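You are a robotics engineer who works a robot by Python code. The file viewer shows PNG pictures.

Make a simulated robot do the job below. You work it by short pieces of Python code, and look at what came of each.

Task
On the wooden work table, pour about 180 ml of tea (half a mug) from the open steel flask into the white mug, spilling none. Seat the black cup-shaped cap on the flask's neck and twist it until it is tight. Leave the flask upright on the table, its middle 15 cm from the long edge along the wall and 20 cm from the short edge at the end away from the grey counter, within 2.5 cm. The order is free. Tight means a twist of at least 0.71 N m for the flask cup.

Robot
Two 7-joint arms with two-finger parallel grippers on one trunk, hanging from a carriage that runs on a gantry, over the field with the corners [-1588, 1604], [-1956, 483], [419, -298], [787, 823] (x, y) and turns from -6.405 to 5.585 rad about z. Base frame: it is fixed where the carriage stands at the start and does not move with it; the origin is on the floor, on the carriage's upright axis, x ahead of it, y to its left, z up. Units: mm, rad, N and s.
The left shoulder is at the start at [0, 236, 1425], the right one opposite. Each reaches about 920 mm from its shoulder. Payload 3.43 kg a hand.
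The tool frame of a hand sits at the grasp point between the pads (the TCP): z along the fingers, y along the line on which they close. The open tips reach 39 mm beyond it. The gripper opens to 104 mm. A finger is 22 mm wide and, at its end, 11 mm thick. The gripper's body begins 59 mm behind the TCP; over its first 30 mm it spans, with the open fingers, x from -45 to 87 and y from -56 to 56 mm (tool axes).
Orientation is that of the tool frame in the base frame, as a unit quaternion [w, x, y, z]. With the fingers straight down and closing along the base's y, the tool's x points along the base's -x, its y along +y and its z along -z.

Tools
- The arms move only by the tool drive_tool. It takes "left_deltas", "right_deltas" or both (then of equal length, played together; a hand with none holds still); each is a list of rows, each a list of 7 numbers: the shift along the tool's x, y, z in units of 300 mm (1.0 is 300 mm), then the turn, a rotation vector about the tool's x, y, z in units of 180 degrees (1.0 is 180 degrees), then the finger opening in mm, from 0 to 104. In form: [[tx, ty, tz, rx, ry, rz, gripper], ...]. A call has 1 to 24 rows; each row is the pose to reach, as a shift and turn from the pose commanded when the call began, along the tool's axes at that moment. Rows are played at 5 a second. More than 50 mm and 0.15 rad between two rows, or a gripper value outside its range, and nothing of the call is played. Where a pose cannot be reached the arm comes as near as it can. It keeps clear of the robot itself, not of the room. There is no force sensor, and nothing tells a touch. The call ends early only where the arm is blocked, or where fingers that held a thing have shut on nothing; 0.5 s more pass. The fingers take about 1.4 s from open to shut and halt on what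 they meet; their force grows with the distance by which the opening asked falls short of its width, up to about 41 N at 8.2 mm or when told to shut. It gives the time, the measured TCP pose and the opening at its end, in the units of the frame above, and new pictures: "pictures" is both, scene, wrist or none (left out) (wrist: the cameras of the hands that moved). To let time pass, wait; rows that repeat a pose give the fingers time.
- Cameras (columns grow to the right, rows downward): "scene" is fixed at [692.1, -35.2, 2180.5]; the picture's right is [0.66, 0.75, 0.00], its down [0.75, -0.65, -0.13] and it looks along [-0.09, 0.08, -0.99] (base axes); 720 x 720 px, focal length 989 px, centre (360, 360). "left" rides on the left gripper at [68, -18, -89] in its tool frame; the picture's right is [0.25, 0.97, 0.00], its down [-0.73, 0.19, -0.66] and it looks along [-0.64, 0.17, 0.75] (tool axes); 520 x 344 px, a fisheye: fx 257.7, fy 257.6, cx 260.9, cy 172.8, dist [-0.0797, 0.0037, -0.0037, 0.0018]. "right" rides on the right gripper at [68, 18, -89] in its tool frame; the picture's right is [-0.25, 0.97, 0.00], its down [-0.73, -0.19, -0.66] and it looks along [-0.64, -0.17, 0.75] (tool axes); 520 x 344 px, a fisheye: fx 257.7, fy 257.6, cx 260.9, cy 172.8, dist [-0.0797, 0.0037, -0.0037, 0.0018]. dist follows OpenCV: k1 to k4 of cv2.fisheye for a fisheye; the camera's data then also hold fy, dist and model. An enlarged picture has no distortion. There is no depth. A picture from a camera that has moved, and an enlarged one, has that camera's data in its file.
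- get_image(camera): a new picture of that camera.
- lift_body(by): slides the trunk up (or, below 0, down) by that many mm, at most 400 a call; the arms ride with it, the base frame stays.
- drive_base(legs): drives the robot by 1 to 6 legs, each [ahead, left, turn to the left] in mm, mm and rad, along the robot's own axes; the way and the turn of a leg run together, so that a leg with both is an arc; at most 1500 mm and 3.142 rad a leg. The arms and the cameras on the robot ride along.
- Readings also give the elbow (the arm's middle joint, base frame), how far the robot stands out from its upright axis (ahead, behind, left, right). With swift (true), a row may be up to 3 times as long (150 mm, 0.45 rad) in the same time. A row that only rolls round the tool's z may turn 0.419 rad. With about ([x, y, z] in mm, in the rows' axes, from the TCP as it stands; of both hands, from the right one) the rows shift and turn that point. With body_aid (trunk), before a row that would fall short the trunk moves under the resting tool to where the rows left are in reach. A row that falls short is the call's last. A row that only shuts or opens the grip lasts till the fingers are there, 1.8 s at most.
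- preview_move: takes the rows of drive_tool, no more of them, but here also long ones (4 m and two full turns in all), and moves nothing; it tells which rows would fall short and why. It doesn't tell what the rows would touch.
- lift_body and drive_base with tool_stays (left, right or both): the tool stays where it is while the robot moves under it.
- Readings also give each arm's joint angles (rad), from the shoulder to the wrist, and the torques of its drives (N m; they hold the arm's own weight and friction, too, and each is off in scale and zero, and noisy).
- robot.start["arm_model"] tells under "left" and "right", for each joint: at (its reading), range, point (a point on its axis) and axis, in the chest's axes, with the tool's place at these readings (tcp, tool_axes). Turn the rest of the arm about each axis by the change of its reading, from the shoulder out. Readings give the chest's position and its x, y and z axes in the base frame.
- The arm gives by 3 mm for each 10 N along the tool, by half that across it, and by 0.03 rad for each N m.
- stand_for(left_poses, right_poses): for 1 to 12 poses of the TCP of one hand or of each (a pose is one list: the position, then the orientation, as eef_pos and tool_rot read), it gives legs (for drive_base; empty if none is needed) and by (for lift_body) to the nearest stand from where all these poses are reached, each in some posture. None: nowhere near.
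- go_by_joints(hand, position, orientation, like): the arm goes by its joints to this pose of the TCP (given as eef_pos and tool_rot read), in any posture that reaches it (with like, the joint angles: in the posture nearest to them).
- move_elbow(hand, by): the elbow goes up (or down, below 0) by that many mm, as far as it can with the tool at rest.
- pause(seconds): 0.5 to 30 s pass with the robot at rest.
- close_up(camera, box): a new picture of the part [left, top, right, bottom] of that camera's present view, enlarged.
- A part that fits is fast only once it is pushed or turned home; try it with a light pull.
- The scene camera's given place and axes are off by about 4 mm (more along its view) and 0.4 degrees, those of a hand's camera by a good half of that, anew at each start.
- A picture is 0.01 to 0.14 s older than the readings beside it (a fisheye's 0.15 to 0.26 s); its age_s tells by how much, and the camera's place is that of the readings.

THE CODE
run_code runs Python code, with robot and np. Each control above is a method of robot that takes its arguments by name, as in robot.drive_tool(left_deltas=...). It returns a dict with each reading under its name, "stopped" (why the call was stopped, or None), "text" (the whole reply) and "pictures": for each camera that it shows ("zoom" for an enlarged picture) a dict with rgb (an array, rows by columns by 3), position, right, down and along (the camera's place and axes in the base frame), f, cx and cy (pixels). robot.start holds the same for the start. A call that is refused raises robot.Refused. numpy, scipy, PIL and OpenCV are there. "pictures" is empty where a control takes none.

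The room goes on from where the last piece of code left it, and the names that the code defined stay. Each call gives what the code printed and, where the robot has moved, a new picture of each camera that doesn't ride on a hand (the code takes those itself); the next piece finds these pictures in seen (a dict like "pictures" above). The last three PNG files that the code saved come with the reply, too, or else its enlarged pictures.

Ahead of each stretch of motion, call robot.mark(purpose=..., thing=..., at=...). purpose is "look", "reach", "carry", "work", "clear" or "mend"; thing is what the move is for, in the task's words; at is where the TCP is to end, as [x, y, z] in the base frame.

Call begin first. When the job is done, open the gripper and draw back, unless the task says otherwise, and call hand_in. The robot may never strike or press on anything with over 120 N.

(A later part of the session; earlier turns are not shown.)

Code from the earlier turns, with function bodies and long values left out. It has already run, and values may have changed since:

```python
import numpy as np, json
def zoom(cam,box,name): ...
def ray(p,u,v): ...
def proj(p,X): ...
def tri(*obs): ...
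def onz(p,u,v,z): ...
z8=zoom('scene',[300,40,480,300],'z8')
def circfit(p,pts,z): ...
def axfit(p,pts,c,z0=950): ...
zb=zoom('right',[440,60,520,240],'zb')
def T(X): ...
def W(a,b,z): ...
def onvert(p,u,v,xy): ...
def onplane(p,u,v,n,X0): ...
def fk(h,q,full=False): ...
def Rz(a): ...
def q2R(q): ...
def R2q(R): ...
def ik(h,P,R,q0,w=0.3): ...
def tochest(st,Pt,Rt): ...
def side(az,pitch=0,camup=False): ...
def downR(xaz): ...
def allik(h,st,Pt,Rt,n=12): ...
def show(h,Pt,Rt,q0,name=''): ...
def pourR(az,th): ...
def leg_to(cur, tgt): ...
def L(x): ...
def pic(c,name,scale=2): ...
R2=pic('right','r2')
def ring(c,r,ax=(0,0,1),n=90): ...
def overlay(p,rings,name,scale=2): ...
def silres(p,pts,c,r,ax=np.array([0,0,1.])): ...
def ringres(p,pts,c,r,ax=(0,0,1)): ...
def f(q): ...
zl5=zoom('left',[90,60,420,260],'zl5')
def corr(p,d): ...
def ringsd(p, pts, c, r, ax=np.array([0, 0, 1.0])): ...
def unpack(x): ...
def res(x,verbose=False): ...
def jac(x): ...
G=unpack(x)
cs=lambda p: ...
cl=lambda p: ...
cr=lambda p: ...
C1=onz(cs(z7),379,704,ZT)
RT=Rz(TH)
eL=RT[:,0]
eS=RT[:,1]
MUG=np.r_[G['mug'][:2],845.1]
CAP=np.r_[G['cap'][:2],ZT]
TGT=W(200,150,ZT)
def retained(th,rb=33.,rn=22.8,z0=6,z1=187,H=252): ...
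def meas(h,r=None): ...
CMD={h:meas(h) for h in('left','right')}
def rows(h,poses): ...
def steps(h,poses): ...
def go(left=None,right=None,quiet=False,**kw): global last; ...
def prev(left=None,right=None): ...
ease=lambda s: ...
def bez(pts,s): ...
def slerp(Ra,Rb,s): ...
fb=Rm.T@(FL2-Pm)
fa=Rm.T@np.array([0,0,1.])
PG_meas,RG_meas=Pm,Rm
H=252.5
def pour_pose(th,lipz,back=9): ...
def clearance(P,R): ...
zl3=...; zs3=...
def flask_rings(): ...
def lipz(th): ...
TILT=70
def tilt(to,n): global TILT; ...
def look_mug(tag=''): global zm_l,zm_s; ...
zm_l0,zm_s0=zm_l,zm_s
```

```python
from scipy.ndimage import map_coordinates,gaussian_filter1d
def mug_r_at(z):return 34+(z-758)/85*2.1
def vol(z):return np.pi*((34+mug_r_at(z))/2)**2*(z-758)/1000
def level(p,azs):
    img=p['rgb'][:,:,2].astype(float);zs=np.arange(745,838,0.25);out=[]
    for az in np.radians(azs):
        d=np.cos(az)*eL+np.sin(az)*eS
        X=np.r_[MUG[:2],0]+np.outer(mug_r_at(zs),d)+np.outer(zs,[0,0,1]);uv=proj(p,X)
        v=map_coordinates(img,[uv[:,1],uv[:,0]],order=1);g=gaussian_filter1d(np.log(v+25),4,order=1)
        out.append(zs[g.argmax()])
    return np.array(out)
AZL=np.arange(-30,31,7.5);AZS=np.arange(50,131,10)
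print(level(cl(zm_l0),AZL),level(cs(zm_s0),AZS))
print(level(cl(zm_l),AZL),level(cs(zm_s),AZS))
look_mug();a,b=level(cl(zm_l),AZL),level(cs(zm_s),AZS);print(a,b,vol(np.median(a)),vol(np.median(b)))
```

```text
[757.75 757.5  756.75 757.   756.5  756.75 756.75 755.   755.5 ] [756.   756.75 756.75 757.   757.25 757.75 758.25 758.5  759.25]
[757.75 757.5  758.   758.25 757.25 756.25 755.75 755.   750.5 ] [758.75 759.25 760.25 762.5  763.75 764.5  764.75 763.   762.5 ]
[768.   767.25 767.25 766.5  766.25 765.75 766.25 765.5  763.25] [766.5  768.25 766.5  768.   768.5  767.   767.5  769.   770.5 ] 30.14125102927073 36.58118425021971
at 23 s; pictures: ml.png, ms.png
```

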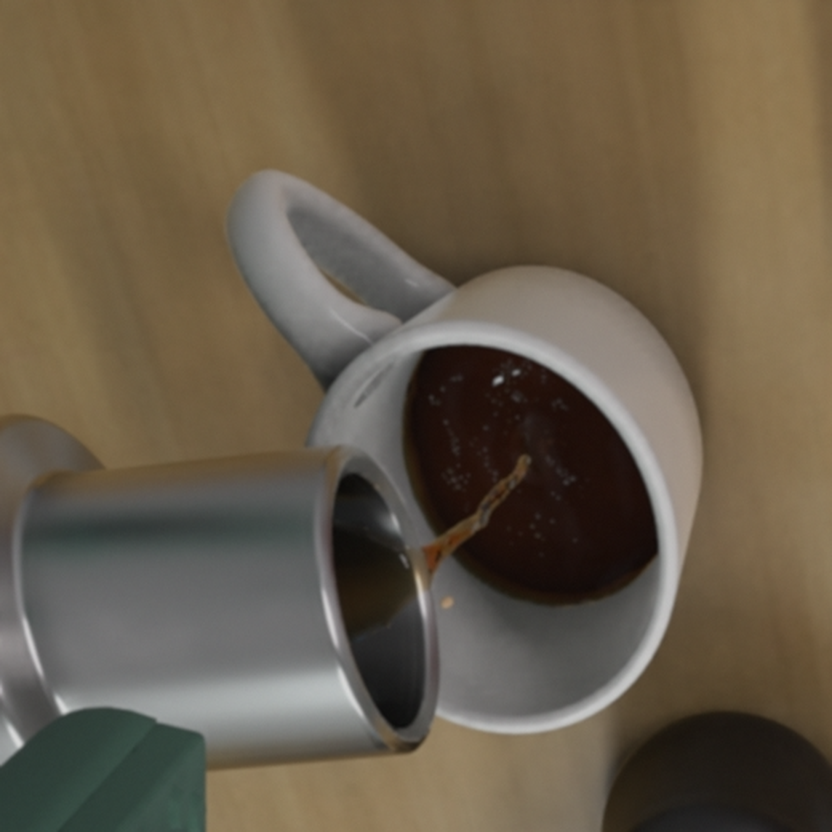

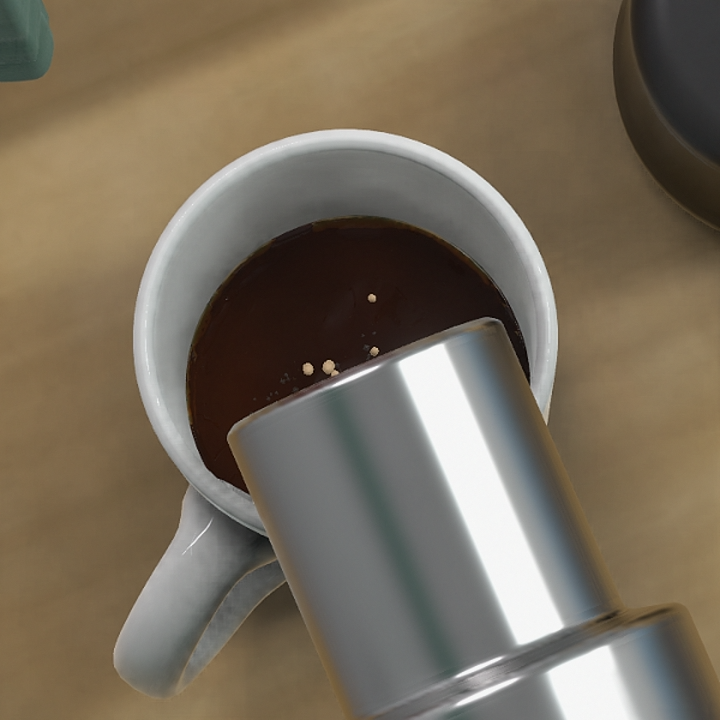

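```python
def vol(z):return np.pi*((34+mug_r_at(z))/2)**2*(z-757)/1000
def gauge():
    look_mug();a,b=level(cl(zm_l),AZL),level(cs(zm_s),AZS);print(a,b,round(vol(np.median(a))),round(vol(np.median(b))));return vol(np.median(a)),vol(np.median(b))
tilt(88.5,12);gauge()
```

```text
right t 26.0 T [165.  312.9 880.4] err [-0.2 -1.1 -0.4] [-0.001 -0.003  0.001] gap 72.9 
 q [-0.625, -0.658, 0.59, 1.016, 0.222, 0.775, 1.052] 
 tau [-1.34, 4.86, 11.69, 12.0, 0.01, 2.36, 0.17] elbow [-324.  239. 1130.]
(11, 87, 88.7)
[780.25 780.   779.   778.75 778.5  777.25 777.5  776.5  775.  ] [781.25 781.25 781.   781.5  784.   781.75 783.5  784.   784.25] 79 91
at 26 s; pictures: scene, ml.png, ms.png
```

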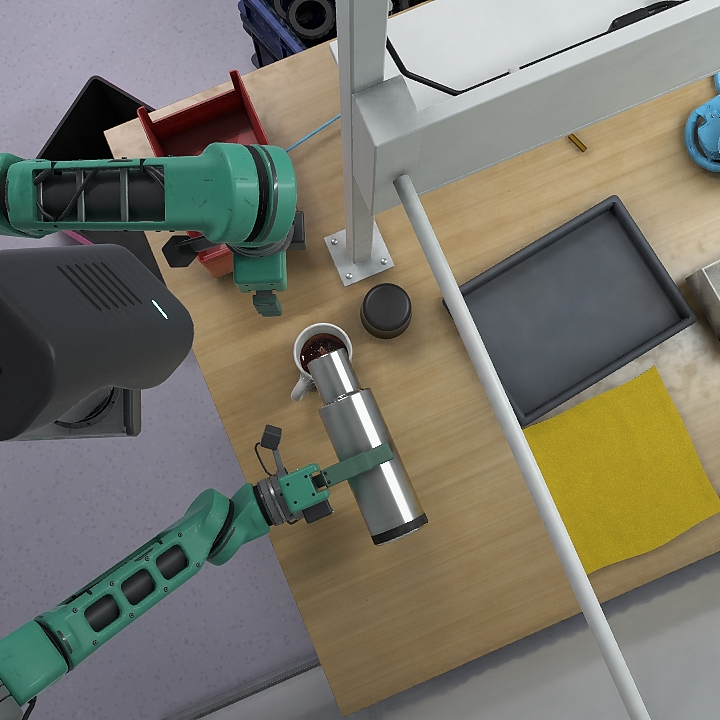

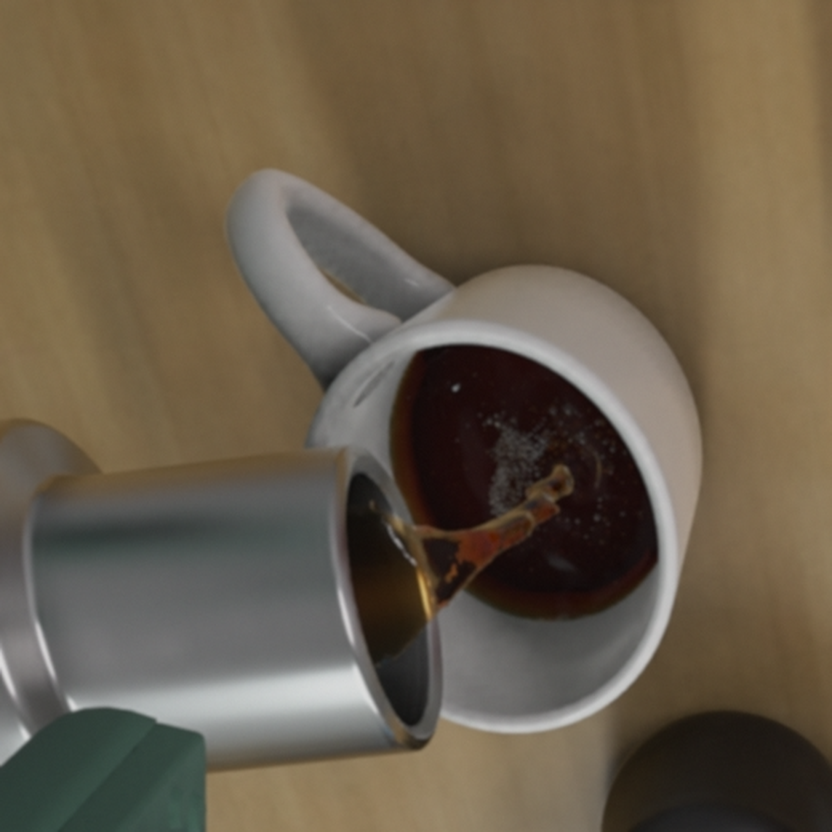

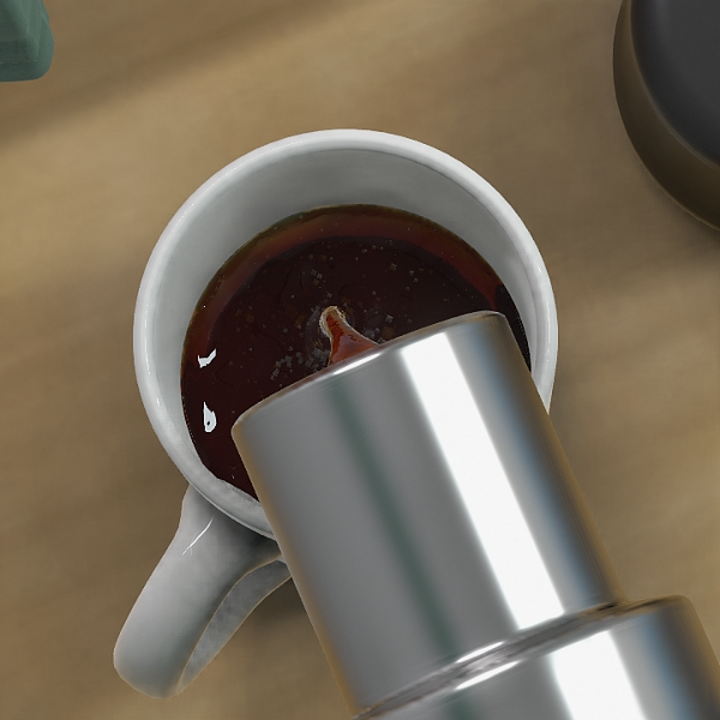

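```python
v=np.mean(gauge())
if v<155:tilt(89.9,6)
vp=v
for it in range(14):
    v=np.mean(gauge());rate=v-vp;vp=v
    if v>=173:break
    if rate<5 and TILT<93:tilt(TILT+(0.6 if v<165 else 0.3),2)
    else:
        last=robot.pause(seconds=0.5);print('t',last['time'])
tilt(78,5);gauge()
```

```text
[792.5  792.75 792.25 792.5  792.5  791.   791.   789.   788.  ] [791.25 791.75 792.25 792.25 793.75 794.25 793.5  793.25 794.75] 131 135
right t 30.0 T [164.4 311.7 884.3] err [ 1.3 -2.1  0.2] [ 0.001  0.001 -0.002] gap 72.9 
 q [-0.625, -0.67, 0.599, 1.028, 0.23, 0.764, 1.028] 
 tau [-1.92, 5.05, 10.24, 10.89, -0.1, 2.42, 0.32] elbow [-321.  237. 1131.]
(12, 93, 89.8)
[796.   795.75 794.5  795.5  794.75 793.25 792.25 791.75 790.25] [796.   796.5  796.75 797.   797.75 797.75 798.75 799.25 799.75] 140 152
t 31.4
[801.25 800.75 800.5  801.25 801.5  799.25 798.25 797.   797.25] [801.5  801.5  802.25 802.5  803.75 803.25 803.25 804.5  804.25] 163 174
t 32.9
[804.  804.  803.5 803.5 803.5 803.  801.  800.  800. ] [804.   803.75 803.5  804.   805.   804.5  804.75 805.5  806.25] 175 178
right t 34.7 T [164.9 310.3 860.2] err [ 1.4 -1.7 -2.7] [ 0.005 -0.005 -0.   ] gap 72.9 
 q [-0.616, -0.585, 0.531, 0.953, 0.166, 0.831, 1.264] 
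 tau [-0.77, 6.21, 10.19, 10.38, -0.05, 2.28, 0.23] elbow [-314.  244. 1122.]
(13, 49, 78.2)
[805.5  805.25 804.75 804.75 804.25 803.25 802.25 801.75 801.25] [804.25 803.75 803.25 804.   766.   804.25 804.   807.25 807.75] 177 176
at 35 s; pictures: scene, ml.png, ms.png
```

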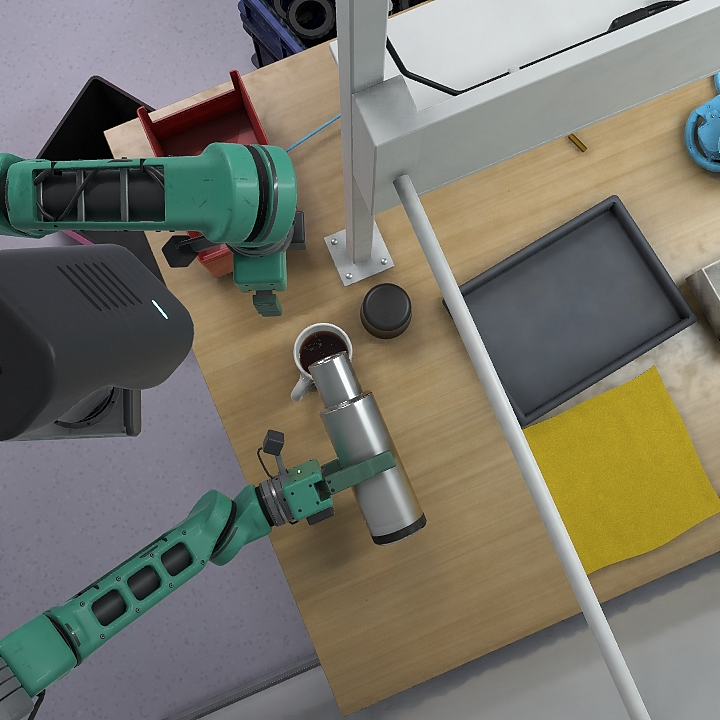

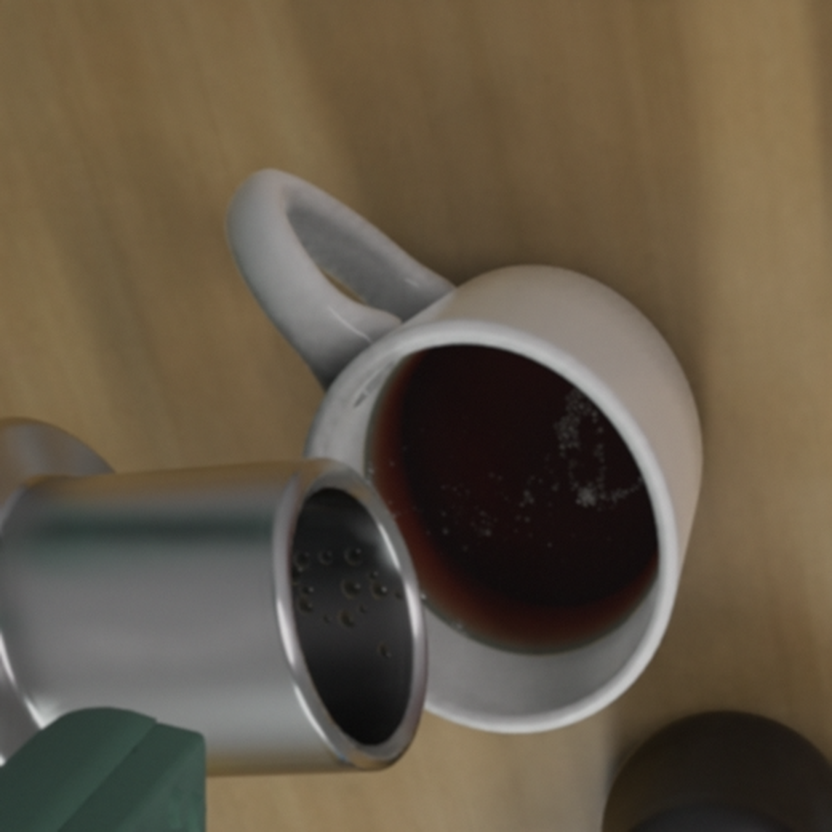

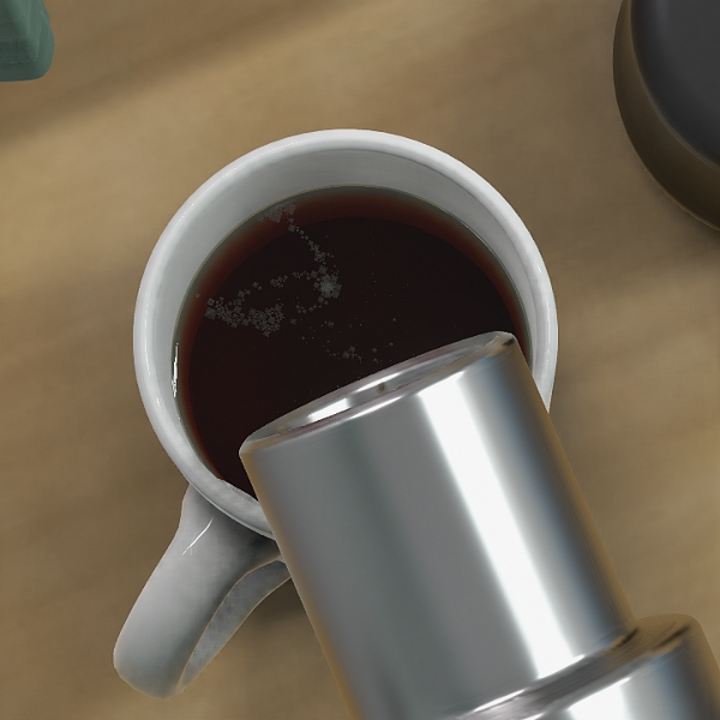

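```python
Rt_=Rz(np.radians(-5))@RG_meas;Pt_=TGT-Rt_@fb+[0,0,0.6]
P0,R0=CMD['right'];n=20;path=[]
for i in range(n):
    s=(i+1)/n
    path.append((bez([P0,P0+[0,0,35],Pt_+(P0-Pt_)*0.15+[0,0,45],Pt_+[0,0,38],Pt_+[0,0,14],Pt_],0.6*s+0.4*ease(s)),slerp(R0,Rt_,ease(s/0.8)),0))
print(steps('right',path));print([clearance(P,R) for P,R,g in path]);t=prev(right=path)
if t=='every row is in reach' and min(clearance(P,R)[0] for P,R,g in path)>12:
    robot.mark(purpose='carry',thing='steel flask',at=L(Pt_))
    go(right=path);print(clearance(*meas('right')))
    zs4=zoom('scene',[380,520,520,660],'zs4');overlay(cs(zs4),flask_rings(),'o1',1.4)
    zl4=zoom('left',[205,62,270,127],'zl4')
```

```text
[(6, 0.016), (7, 0.045), (10, 0.07), (13, 0.091), (15, 0.107), (17, 0.12), (18, 0.128), (18, 0.132), (16, 0.132), (14, 0.128), (12, 0.12), (10, 0.107), (8, 0.091), (6, 0.07), (5, 0.045), (5, 0.016), (4, 0.0), (4, 0.0), (3, 0.0), (2, 0.0)]
[(23, 55, 77.1), (34, 57, 74.7), (47, 57, 70.9), (65, 54, 66.0), (86, 51, 60.1), (109, 46, 53.5), (134, 42, 46.5), (160, 37, 39.2), (184, 33, 31.9), (204, 30, 24.8), (220, 27, 18.2), (231, 25, 12.3), (237, 22, 7.2), (241, 20, 3.4), (242, 17, 0.9), (244, 14, 0.0), (244, 10, 0.0), (245, 6, 0.0), (245, 3, 0.0), (245, 1, 0.0)]
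every row is in reach
right t 39.5 T [196.  151.1 856.4] err [ 1.1  0.3 -0.8] [-0.004  0.002 -0.003] gap 72.9 
 q [-0.304, -0.431, 0.492, 0.85, 0.339, 0.871, 2.471] 
 tau [-1.02, 6.71, 10.75, 9.61, -0.06, 1.63, 0.06] elbow [-276.  262. 1119.]
(246, 0, 0.2)
zs4 (720, 720, 3) {'position': array([ 692.1,  -35.2, 2180.5]), 'right': array([0.658, 0.753, 0.   ]), 'down': array([ 0.747, -0.653, -0.125]), 'along': array([-0.094,  0.083, -0.992]), 'f': 5086.8, 'cx': -102.9, 'cy': -822.9, 'age_s': 0.104}
zl4 (520, 520, 3) {'position': array([ 415.6,  -10.3, 1231.9]), 'right': array([-0.911,  0.412, -0.   ]), 'down': array([0.311, 0.687, 0.657]), 'along': array([ 0.271,  0.598, -0.754]), 'f': 1750.3, 'cx': 436.8, 'cy': 835.6, 'age_s': 0.254}
at 40 s; pictures: scene, zs4.png, o1.png, zl4.png
```

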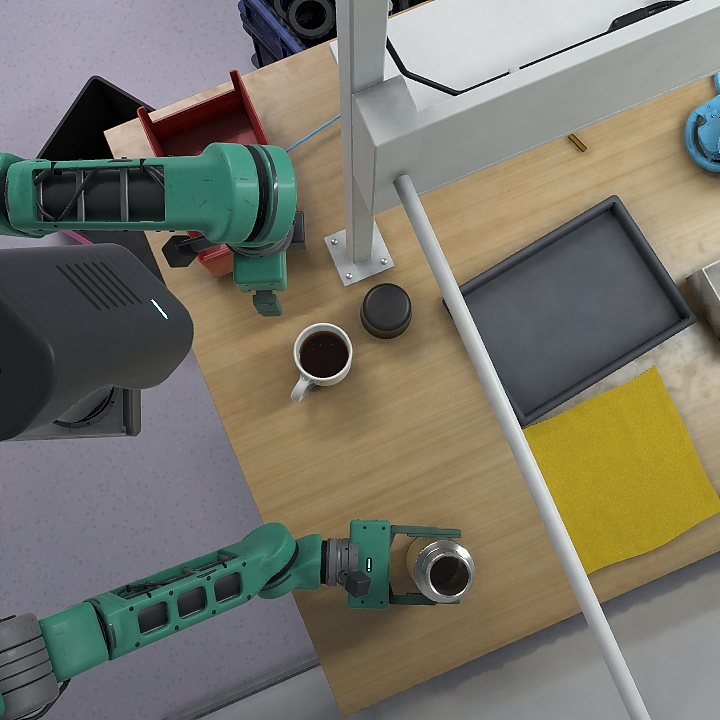

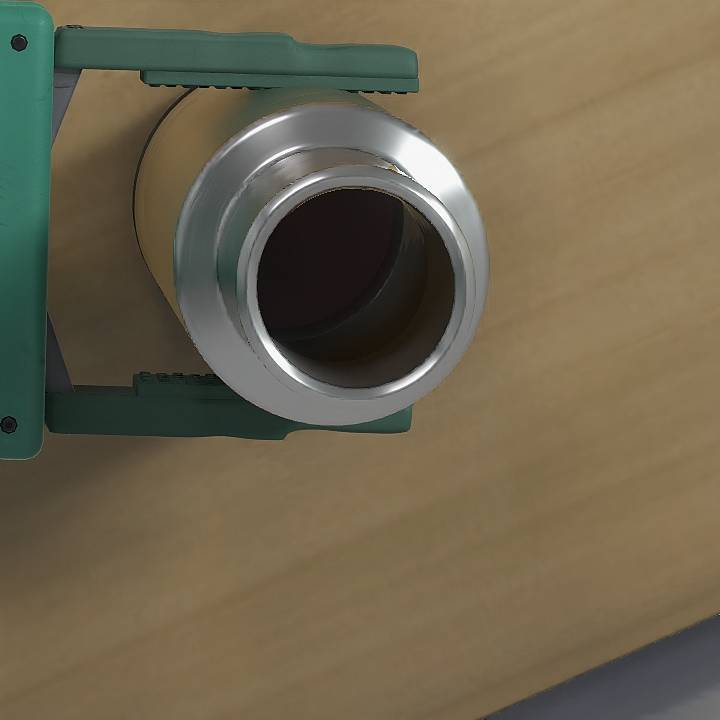

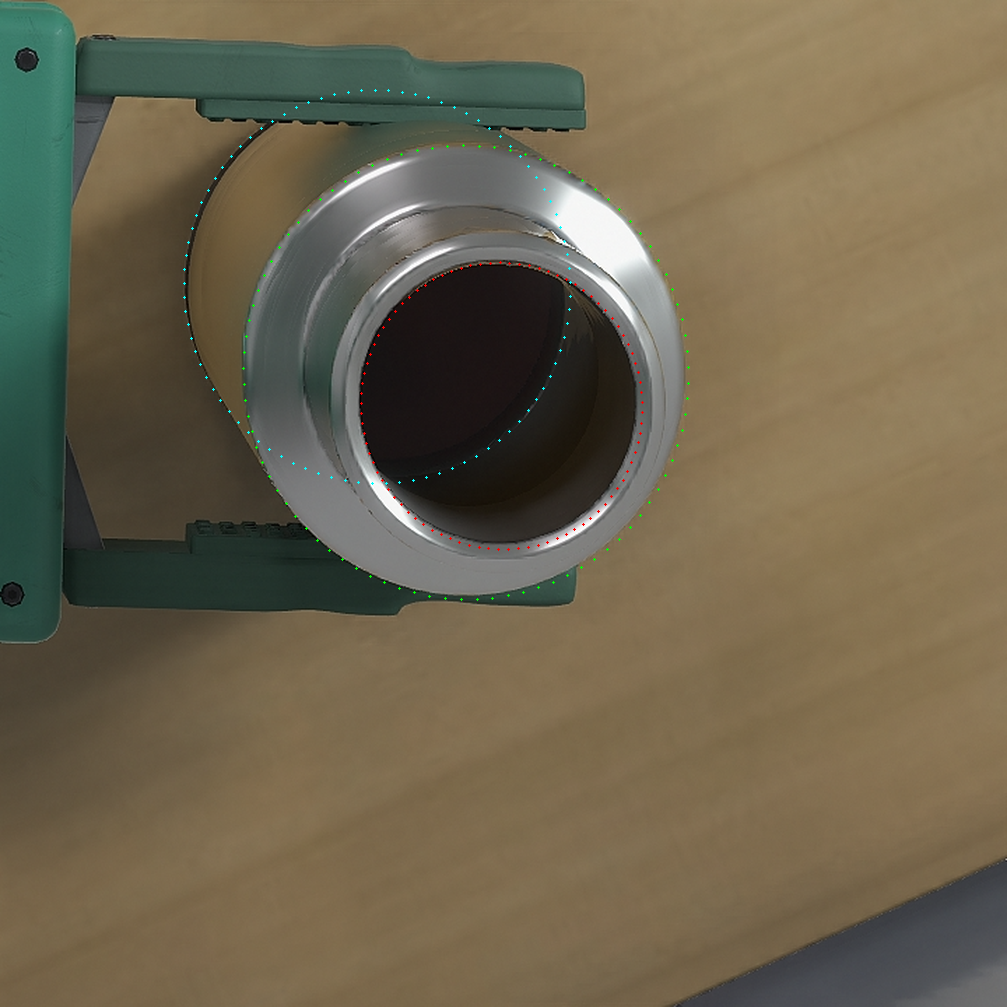

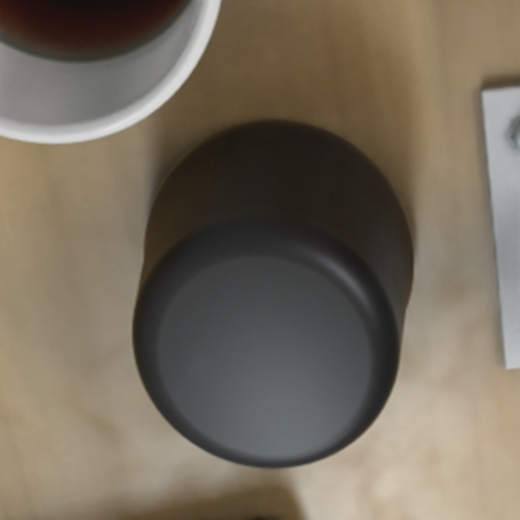

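```python
c,e=circfit(cs(zs4),[(257,285),(285,215),(352,187),(425,216),(455,287),(426,359),(356,388),(286,358)],1003.5);NECK=np.r_[c[:2],1005.6];print(c,e,T(NECK))
gauge()
p8=cs(z8);pc=onz(p8,259,619,756);print('post',T(pc),T(onz(p8,308,600,756)),T(onz(cl(zl5),299,175,756)),T(onz(cl(zl5),315,173,756)))
zt=onvert(p8,257,152,pc)[0][2];zbm=onvert(p8,257,372,pc)[0][2];bf=onz(p8,321,293,zt);print('beam',T(bf),T(onz(p8,313,486,zbm)))
rod0=onplane(p8,390,384,eS,bf);print('rod',T(rod0),T(onplane(cr(zb),490,356,eL,rod0)))
print('beam lower edge by right cam',T(onplane(cr(R2),35,44,eS,bf)),T(onplane(cr(R2),80,34,eS,bf)))
BOX=dict(post=([262,584,750],[294,616,2200]),beam=([265,534,1160],[2000,720,1400]),rod=([283,-20,1250],[305,540,1305]),red=([60,640,750],[215,900,882]),tray=([360,260,750],[700,530,780]),wall=([-900,-500,0],[3000,-15,3000]))
def boxd(X,lo,hi):return np.linalg.norm(np.maximum(np.maximum(np.array(lo)-X,X-np.array(hi)),0),axis=1)
def cyld(X,c,r,top):return np.hypot(np.maximum(np.linalg.norm(X[:,:2]-c[:2],axis=1)-r,0),np.maximum(X[:,2]-top,0))
def grid(*r):return np.array(np.meshgrid(*[np.linspace(a,b,n) for a,b,n in r])).reshape(3,-1).T
def handpts(g,cy=-18):
    return np.vstack([grid((-11,11,3),(g/2,g/2+14,2),(-59,39,8)),grid((-11,11,3),(-g/2-14,-g/2,2),(-59,39,8)),grid((-26,26,4),(-56,56,8),(-110,-59,4)),grid((-46,0,3),(-20,20,3),(-110,-70,3)),grid((48,88,3),(cy-22,cy+22,3),(-120,-75,3))])
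def chest():return np.array(last['chest position']),np.array(last['chest axes']).T
def check(h,path,cap=True,extra=None):
    q=np.array(last[h+'_joint angles']);c0,Rc=chest()
    for P,R,g in path:
        q,e=ik(h,Rc.T@(P-c0),Rc.T@R,q);_,_,pts,axs=fk(h,q,True);pts=pts@Rc.T+c0
        hp=P+handpts(max(g,68))@R.T
        if extra is not None:hp=np.vstack([hp,P+extra@R.T])
        arm=np.vstack([np.linspace(pts[3],pts[4],5),np.linspace(pts[4],pts[5],14),np.linspace(pts[5],P-130*R[:,2],4)])
        X=np.vstack([hp,arm]);rad=np.r_[np.zeros(len(hp)),np.full(len(arm),48)];X=np.c_[((X-C1)@RT)[:,:2],X[:,2]]
        d={k:(boxd(X,*b)-rad).min() for k,b in BOX.items()}
        d['mug']=(cyld(X,T(MUG),40,845)-rad).min();d['neck']=(cyld(X,T(NECK),27.2,1005.6)-rad).min()
        if cap:d['cap']=(cyld(X,T(CAP),37,813)-rad).min()
        print(T(P).round(0),q.round(2),round(e,1),{k:round(v) for k,v in d.items() if v<70})
CMD['left']=meas('left')
Pc=CAP+[0,0,57];Rc_=RT@downR(232)
P0,R0=CMD['left'];n=18;path=[]
for i in range(n):
    s=(i+1)/n
    path.append((bez([P0,W(160,535,900),W(200,515,880),Pc+[0,0,100],Pc+[0,0,85],Pc+[0,0,50],Pc],0.4*s+0.6*ease(s)),slerp(R0,Rc_,ease(s/0.75)),104))
print(steps('left',path));check('left',path);prev(left=path)
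```

```text
[845.052 -24.69   22.454] 0.15273012073538084 [ 200.889  149.789 1005.6  ]
[805.   805.   804.5  804.25 803.75 803.   802.5  801.25 801.  ] [804.25 803.75 803.75 804.5  804.75 805.   806.25 807.   807.75] 175 179
post [264.493 586.144 756.   ] [292.422 585.454 756.   ] [266.94  584.552 756.   ] [266.511 610.381 756.   ]
beam [ 265.308  538.531 1394.417] [ 266.508  537.585 1181.152]
rod [ 293.817  538.531 1269.935] [ 293.817  264.066 1301.564]
beam lower edge by right cam [ 545.788  538.531 1199.488] [ 861.21   538.531 1195.285]
[(38, 0.02), (44, 0.056), (44, 0.085), (40, 0.108), (34, 0.125), (27, 0.136), (23, 0.141), (19, 0.139), (17, 0.132), (14, 0.118), (11, 0.097), (10, 0.071), (11, 0.039), (12, 0.005), (12, 0.0), (12, 0.0), (10, 0.0), (8, 0.0)]
[ 154.  550. 1105.] [-0.2  -1.04  1.21  1.85  1.17 -2.72  1.38] 0.0 {'post': 65, 'beam': 61}
[ 157.  546. 1061.] [-0.2  -0.94  1.03  1.85  1.01 -2.54  1.29] 0.0 {'post': 63, 'beam': 58}
[ 163.  541. 1017.] [-0.21 -0.87  0.92  1.81  0.88 -2.36  1.25] 0.0 {'post': 60, 'beam': 54}
[172. 535. 979.] [-0.21 -0.8   0.84  1.74  0.79 -2.23  1.27] 0.0 {'post': 54, 'beam': 45, 'red': 69}
[185. 529. 948.] [-0.2  -0.73  0.8   1.65  0.73 -2.13  1.33] 0.0 {'post': 46, 'beam': 32, 'red': 52, 'mug': 64}
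[200. 523. 926.] [-0.19 -0.66  0.77  1.56  0.69 -2.06  1.42] 0.0 {'post': 39, 'beam': 21, 'red': 51, 'mug': 42}
[216. 517. 911.] [-0.18 -0.59  0.75  1.48  0.67 -2.01  1.52] 0.0 {'post': 33, 'beam': 14, 'red': 57, 'mug': 29, 'cap': 60}
[233. 511. 902.] [-0.17 -0.52  0.74  1.41  0.65 -1.99  1.64] 0.0 {'post': 30, 'beam': 11, 'red': 64, 'mug': 39, 'cap': 50}
[247. 507. 896.] [-0.16 -0.47  0.73  1.35  0.64 -1.96  1.75] 0.0 {'post': 26, 'beam': 11, 'mug': 44, 'cap': 44}
[259. 504. 890.] [-0.15 -0.42  0.72  1.3   0.63 -1.94  1.84] 0.0 {'post': 23, 'beam': 15, 'mug': 41, 'cap': 38}
[268. 502. 884.] [-0.15 -0.38  0.71  1.25  0.62 -1.92  1.92] 0.0 {'post': 21, 'beam': 20, 'mug': 39, 'cap': 32}
[274. 501. 875.] [-0.14 -0.35  0.69  1.22  0.6  -1.89  1.98] 0.0 {'post': 20, 'beam': 27, 'tray': 63, 'mug': 38, 'cap': 25}
[277. 500. 865.] [-0.14 -0.33  0.67  1.19  0.59 -1.85  2.  ] 0.0 {'post': 19, 'beam': 36, 'tray': 52, 'mug': 37, 'cap': 18}
[278. 500. 853.] [-0.14 -0.31  0.65  1.16  0.57 -1.82  1.98] 0.0 {'post': 18, 'beam': 46, 'tray': 41, 'mug': 37, 'cap': 14}
[279. 499. 840.] [-0.14 -0.29  0.62  1.14  0.55 -1.77  1.96] 0.0 {'post': 18, 'beam': 57, 'tray': 31, 'mug': 37, 'cap': 15}
[279. 499. 829.] [-0.14 -0.27  0.6   1.11  0.53 -1.74  1.94] 0.0 {'post': 18, 'beam': 67, 'tray': 24, 'mug': 37, 'cap': 15}
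[279. 499. 818.] [-0.14 -0.25  0.58  1.09  0.52 -1.7   1.93] 0.0 {'post': 18, 'tray': 22, 'mug': 37, 'cap': 15}
[279. 499. 810.] [-0.14 -0.23  0.56  1.07  0.51 -1.68  1.92] 0.0 {'post': 18, 'tray': 22, 'mug': 34, 'cap': 15}
every row is in reach
at 40 s; pictures: scene, ml.png, ms.png
```

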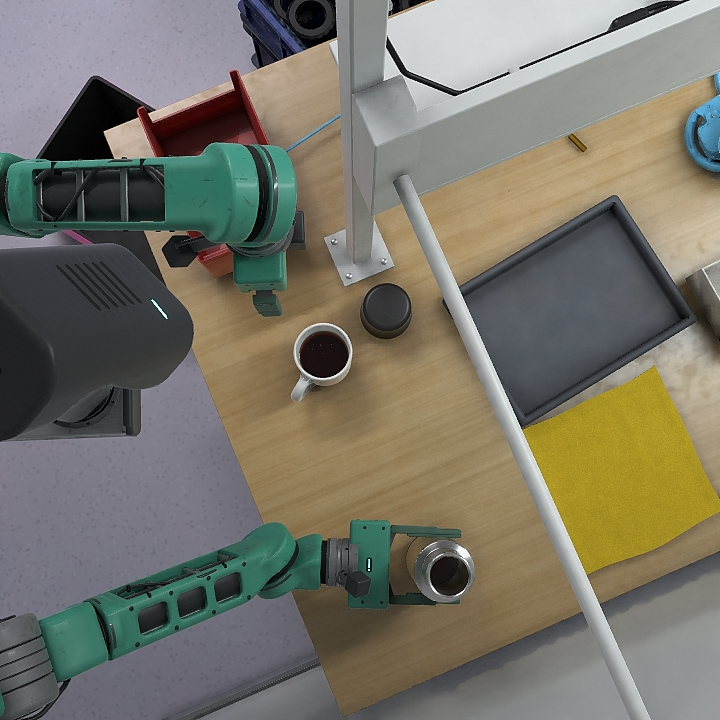

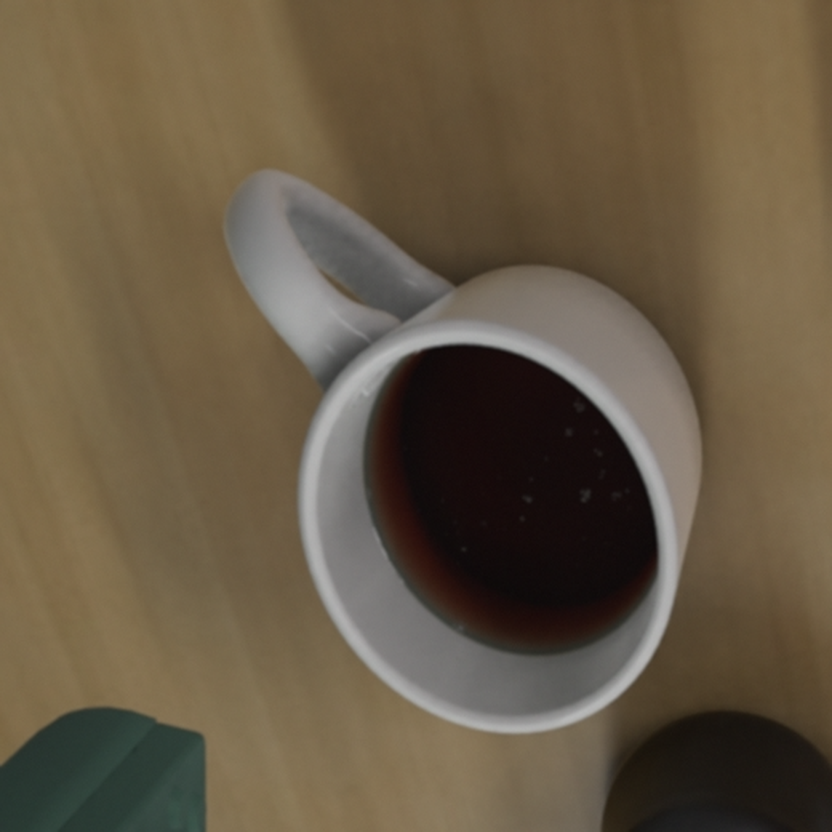

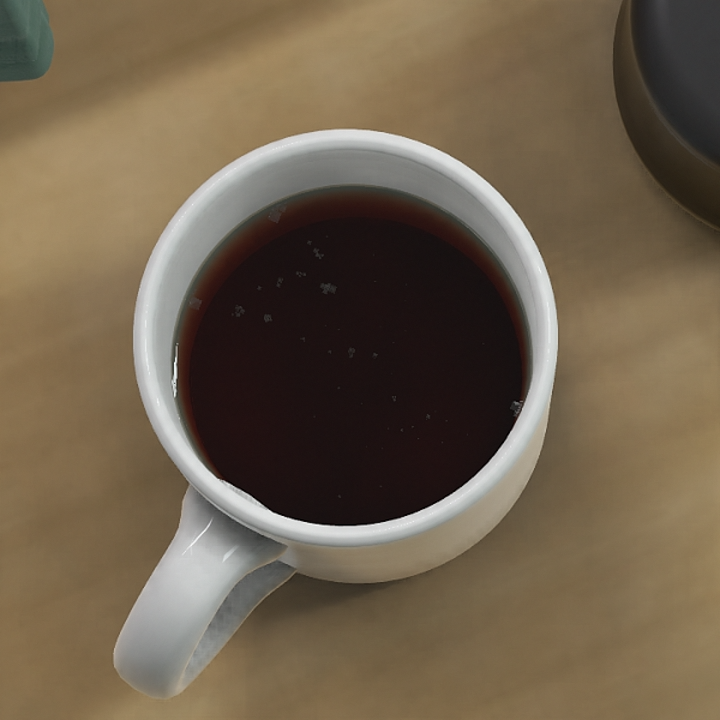

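```python
Ph=Pc+[0,0,58]
P0,R0=CMD['left'];n=13;path=[]
for i in range(n):
    s=(i+1)/n
    path.append((bez([P0,W(157,530,1040),W(170,490,930),W(235,485,905),Ph+[0,0,25],Ph],0.5*s+0.5*ease(s)),slerp(R0,Rc_,0.25*s+0.75*ease(s)),104))
print(steps('left',path));check('left',path);t=prev(left=path)
if t=='every row is in reach':
    robot.mark(purpose='reach',thing='black cup-shaped cap',at=L(Pc))
    go(left=path)
    zs5=zoom('scene',[280,170,480,370],'zs5');zl6=zoom('left',[180,50,360,230],'zl6')
    overlay(cl(zl6),[ring(CAP+[0,0,1],37.5),ring(CAP+[0,0,55],34.3),ring(CAP+[0,0,60],29.4)],'zl6',2)
```

```text
[(25, 0.041), (33, 0.069), (38, 0.093), (39, 0.111), (38, 0.124), (34, 0.132), (30, 0.134), (25, 0.132), (21, 0.124), (16, 0.111), (11, 0.093), (8, 0.069), (6, 0.041)]
[ 153.  547. 1118.] [-0.2  -1.08  1.29  1.82  1.21 -2.77  1.45] 0.0 {'post': 66, 'beam': 62}
[ 156.  539. 1087.] [-0.22 -0.99  1.15  1.82  1.1  -2.64  1.43] 0.0 {'post': 67, 'beam': 59}
[ 161.  529. 1051.] [-0.24 -0.91  1.04  1.79  0.98 -2.49  1.42] 0.0 {'post': 66, 'beam': 55}
[ 170.  518. 1014.] [-0.25 -0.83  0.96  1.72  0.88 -2.35  1.44] 0.0 {'post': 64, 'beam': 48, 'rod': 67}
[183. 509. 980.] [-0.26 -0.75  0.9   1.63  0.8  -2.23  1.49] 0.0 {'post': 60, 'beam': 38, 'rod': 67}
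[199. 501. 951.] [-0.25 -0.66  0.85  1.54  0.74 -2.14  1.55] 0.0 {'post': 54, 'beam': 26, 'mug': 67}
[218. 496. 928.] [-0.23 -0.58  0.81  1.44  0.7  -2.06  1.63] 0.0 {'post': 46, 'beam': 15, 'mug': 48}
[236. 495. 910.] [-0.2  -0.5   0.78  1.36  0.66 -2.01  1.7 ] 0.0 {'post': 39, 'beam': 12, 'mug': 41, 'cap': 59}
[253. 495. 898.] [-0.18 -0.44  0.76  1.29  0.64 -1.96  1.78] 0.0 {'post': 33, 'beam': 15, 'mug': 37, 'cap': 46}
[266. 497. 888.] [-0.16 -0.4   0.74  1.24  0.62 -1.93  1.86] 0.0 {'post': 26, 'beam': 18, 'mug': 38, 'cap': 37}
[274. 498. 880.] [-0.15 -0.36  0.72  1.21  0.61 -1.9   1.92] 0.0 {'post': 21, 'beam': 23, 'tray': 69, 'mug': 40, 'cap': 31}
[278. 499. 874.] [-0.14 -0.35  0.71  1.18  0.6  -1.88  1.97] 0.0 {'post': 19, 'beam': 28, 'tray': 60, 'mug': 39, 'cap': 26}
[279. 499. 868.] [-0.14 -0.34  0.7   1.17  0.59 -1.86  2.  ] 0.0 {'post': 18, 'beam': 32, 'tray': 54, 'mug': 37, 'cap': 22}
every row is in reach
left t 42.5 T [279.4 501.1 869.3] err [-1.5  0.9  1.3] [-0.003 -0.001  0.002] gap 104.0 
 q [-0.131, -0.339, 0.712, 1.168, 0.6, -1.874, 2.0] 
 tau [0.38, 9.72, 14.22, 10.13, -0.01, -0.16, -0.16] elbow [ -48.  679. 1132.]
zs5 (720, 720, 3) {'position': array([ 692.1,  -35.2, 2180.5]), 'right': array([0.658, 0.753, 0.   ]), 'down': array([ 0.747, -0.653, -0.125]), 'along': array([-0.094,  0.083, -0.992]), 'f': 3560.7, 'cx': 288.0, 'cy': 684.0, 'age_s': 0.104}
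zl6 (520, 520, 3) {'position': array([588.3, 114.2, 957.8]), 'right': array([-0.662, -0.75 ,  0.003]), 'down': array([-0.565,  0.502,  0.655]), 'along': array([-0.492,  0.432, -0.756]), 'f': 629.6, 'cx': 230.1, 'cy': 363.0, 'age_s': 0.255}
at 43 s; pictures: scene, zs5.png, zl6.png
```

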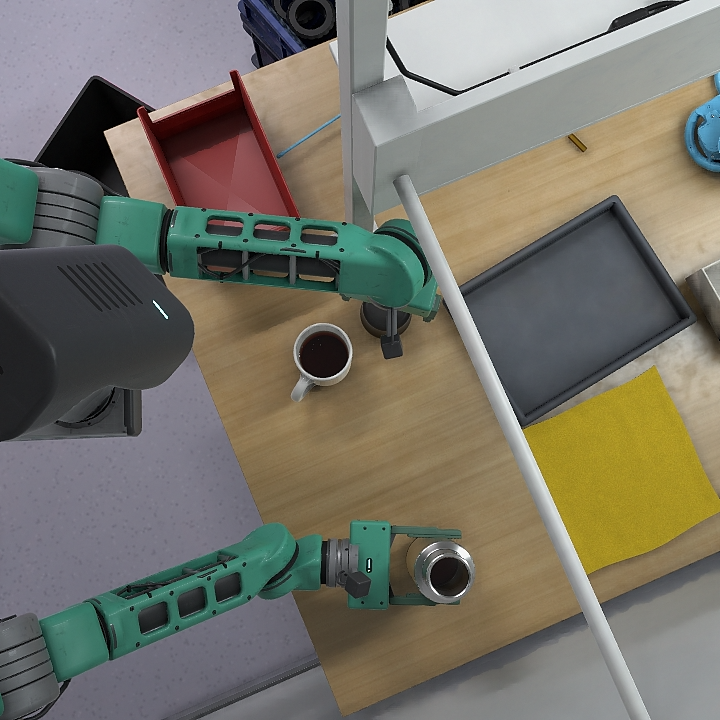

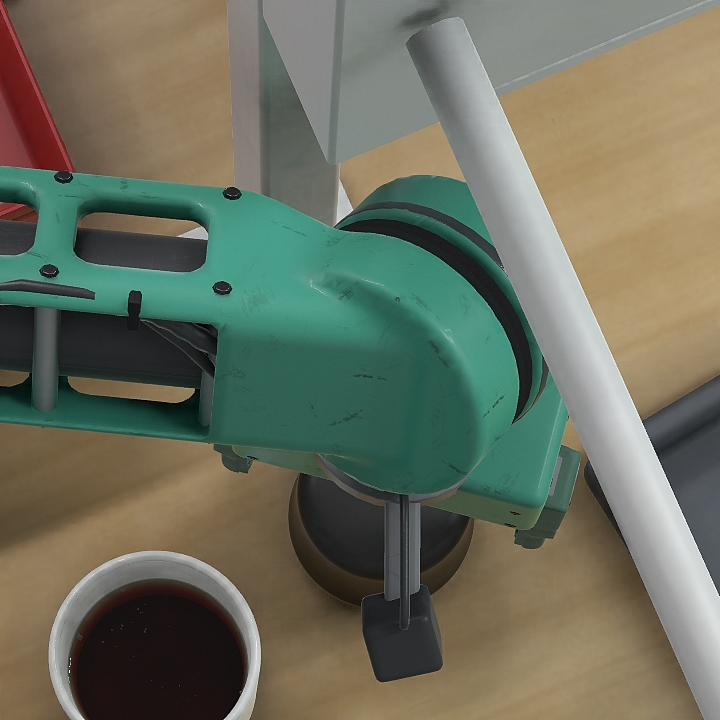

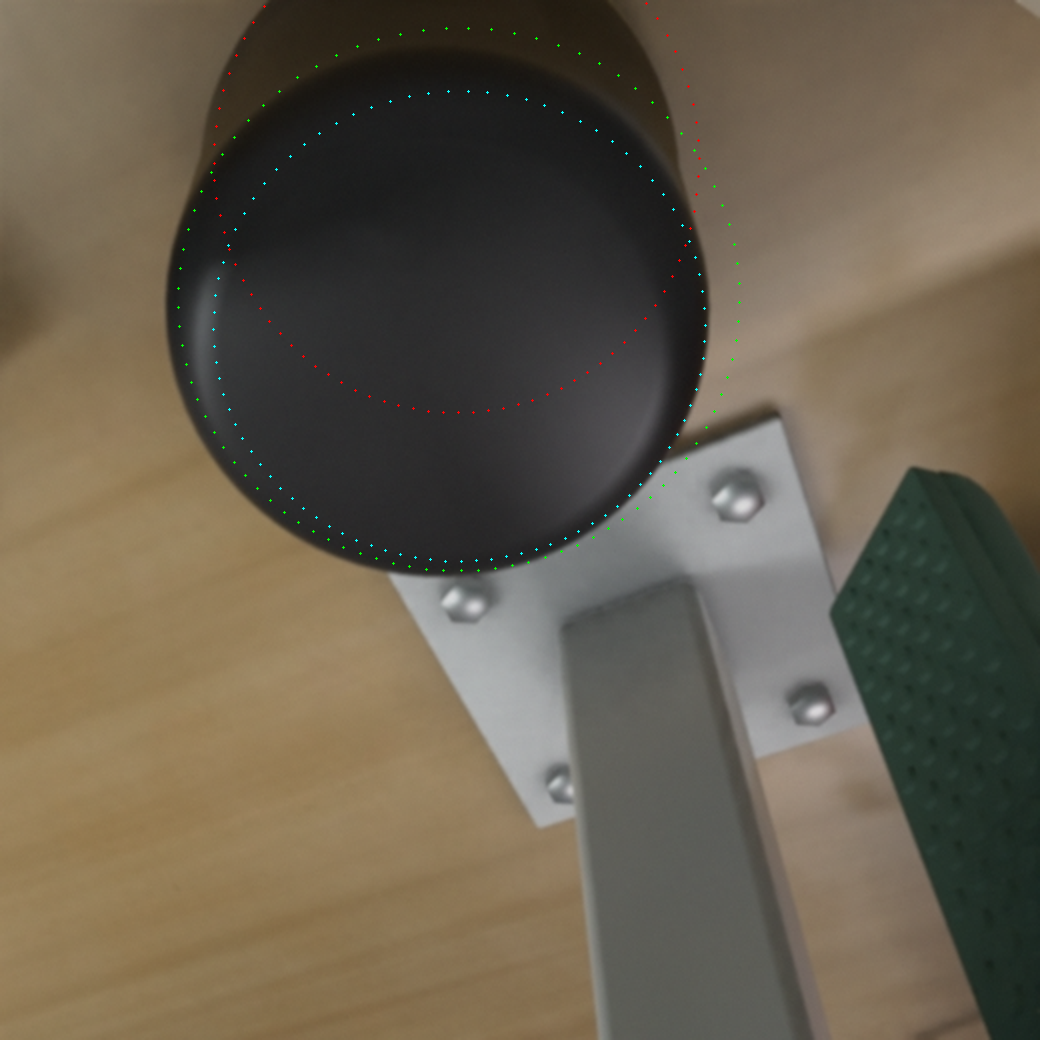

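```python
r=robot.get_image(camera='left');print(r['text'])
zl7=zoom('left',[170,20,360,210],'zl7')
overlay(cl(zl7),[ring(CAP+[0,0,1],37.5),ring(CAP+[0,0,55],34.3),ring(CAP+[0,0,60],29.4),[G['p1'],G['bolt'],[*G['p2'],754],[*G['p3'],754]]],'zl7',2)
print(last['text'])
```

```text
taken
zl7 (520, 520, 3) {'position': array([588.3, 114.2, 957.8]), 'right': array([-0.662, -0.75 ,  0.003]), 'down': array([-0.565,  0.502,  0.655]), 'along': array([-0.492,  0.432, -0.756]), 'f': 551.3, 'cx': 246.8, 'cy': 427.5, 'age_s': 0.255}
time: 42.5
left_eef_pos: [535.3, 158.8, 869.3]
left_tool_rot: [0.001, 0.883, -0.469, 0.001]
left_finger_gap: 104.0
left_joint angles: [-0.131, -0.339, 0.712, 1.168, 0.6, -1.874, 2.0]
left_joint torques: [0.38, 9.72, 14.22, 10.13, -0.01, -0.16, -0.16]
left_elbow: [264.9, -97.9, 1132.3]
right_eef_pos: [842.5, -29.0, 856.4]
right_tool_rot: [-0.282, 0.647, 0.282, 0.649]
right_finger_gap: 72.9
right_joint angles: [-0.304, -0.452, 0.534, 0.827, 0.337, 0.874, 2.471]
right_joint torques: [-1.89, 7.21, 10.86, 9.92, -0.04, 1.74, 0.12]
right_elbow: [595.2, -440.0, 1115.9]
left joints allow a turn about the tool's z of: [5.061, -1.047]
trunk travel left (down, up): [-436.0, 204.0]
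robot x, y, heading: [417.8, -271.3, 0.892]
stands out: [493.0, 150.0, 316.0, 327.0]
chest position: [418.4, -273.3, 1421.9]
chest axes: [[0.6282, 0.778, -0.0002], [-0.778, 0.6282, 0.0001], [0.0002, 0.0002, 1.0]]
at 43 s; pictures: zl7.png
```

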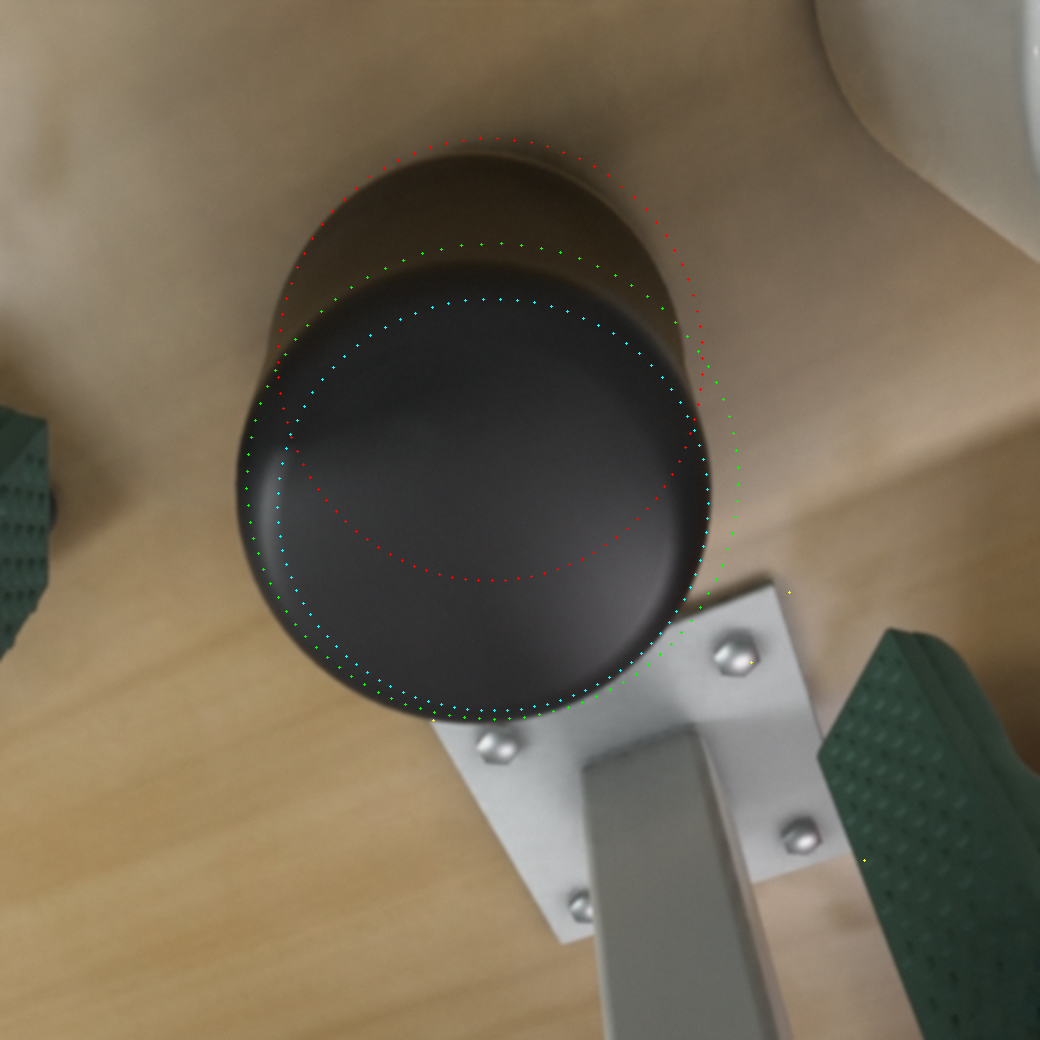

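```python
last=robot.pause(seconds=0.5);print(last['left_eef_pos'],last['left_tool_rot'],last['right_eef_pos'])
zl7=zoom('left',[170,20,360,210],'zl7')
overlay(cl(zl7),[ring(CAP+[0,0,1],37.5),ring(CAP+[0,0,55],34.3),ring(CAP+[0,0,60],29.4),[G['p1'],G['bolt'],[*G['p2'],754],[*G['p3'],754]]],'zl7',2)
```

```text
[535.3, 158.9, 869.6] [0.001, 0.883, -0.47, 0.0] [842.6, -29.0, 856.4]
zl7 (520, 520, 3) {'position': array([588.2, 114. , 958.1]), 'right': array([-0.663, -0.749,  0.002]), 'down': array([-0.565,  0.502,  0.655]), 'along': array([-0.491,  0.433, -0.756]), 'f': 551.3, 'cx': 246.8, 'cy': 427.5, 'age_s': 0.232}
at 43 s; pictures: scene, zl7.png
```

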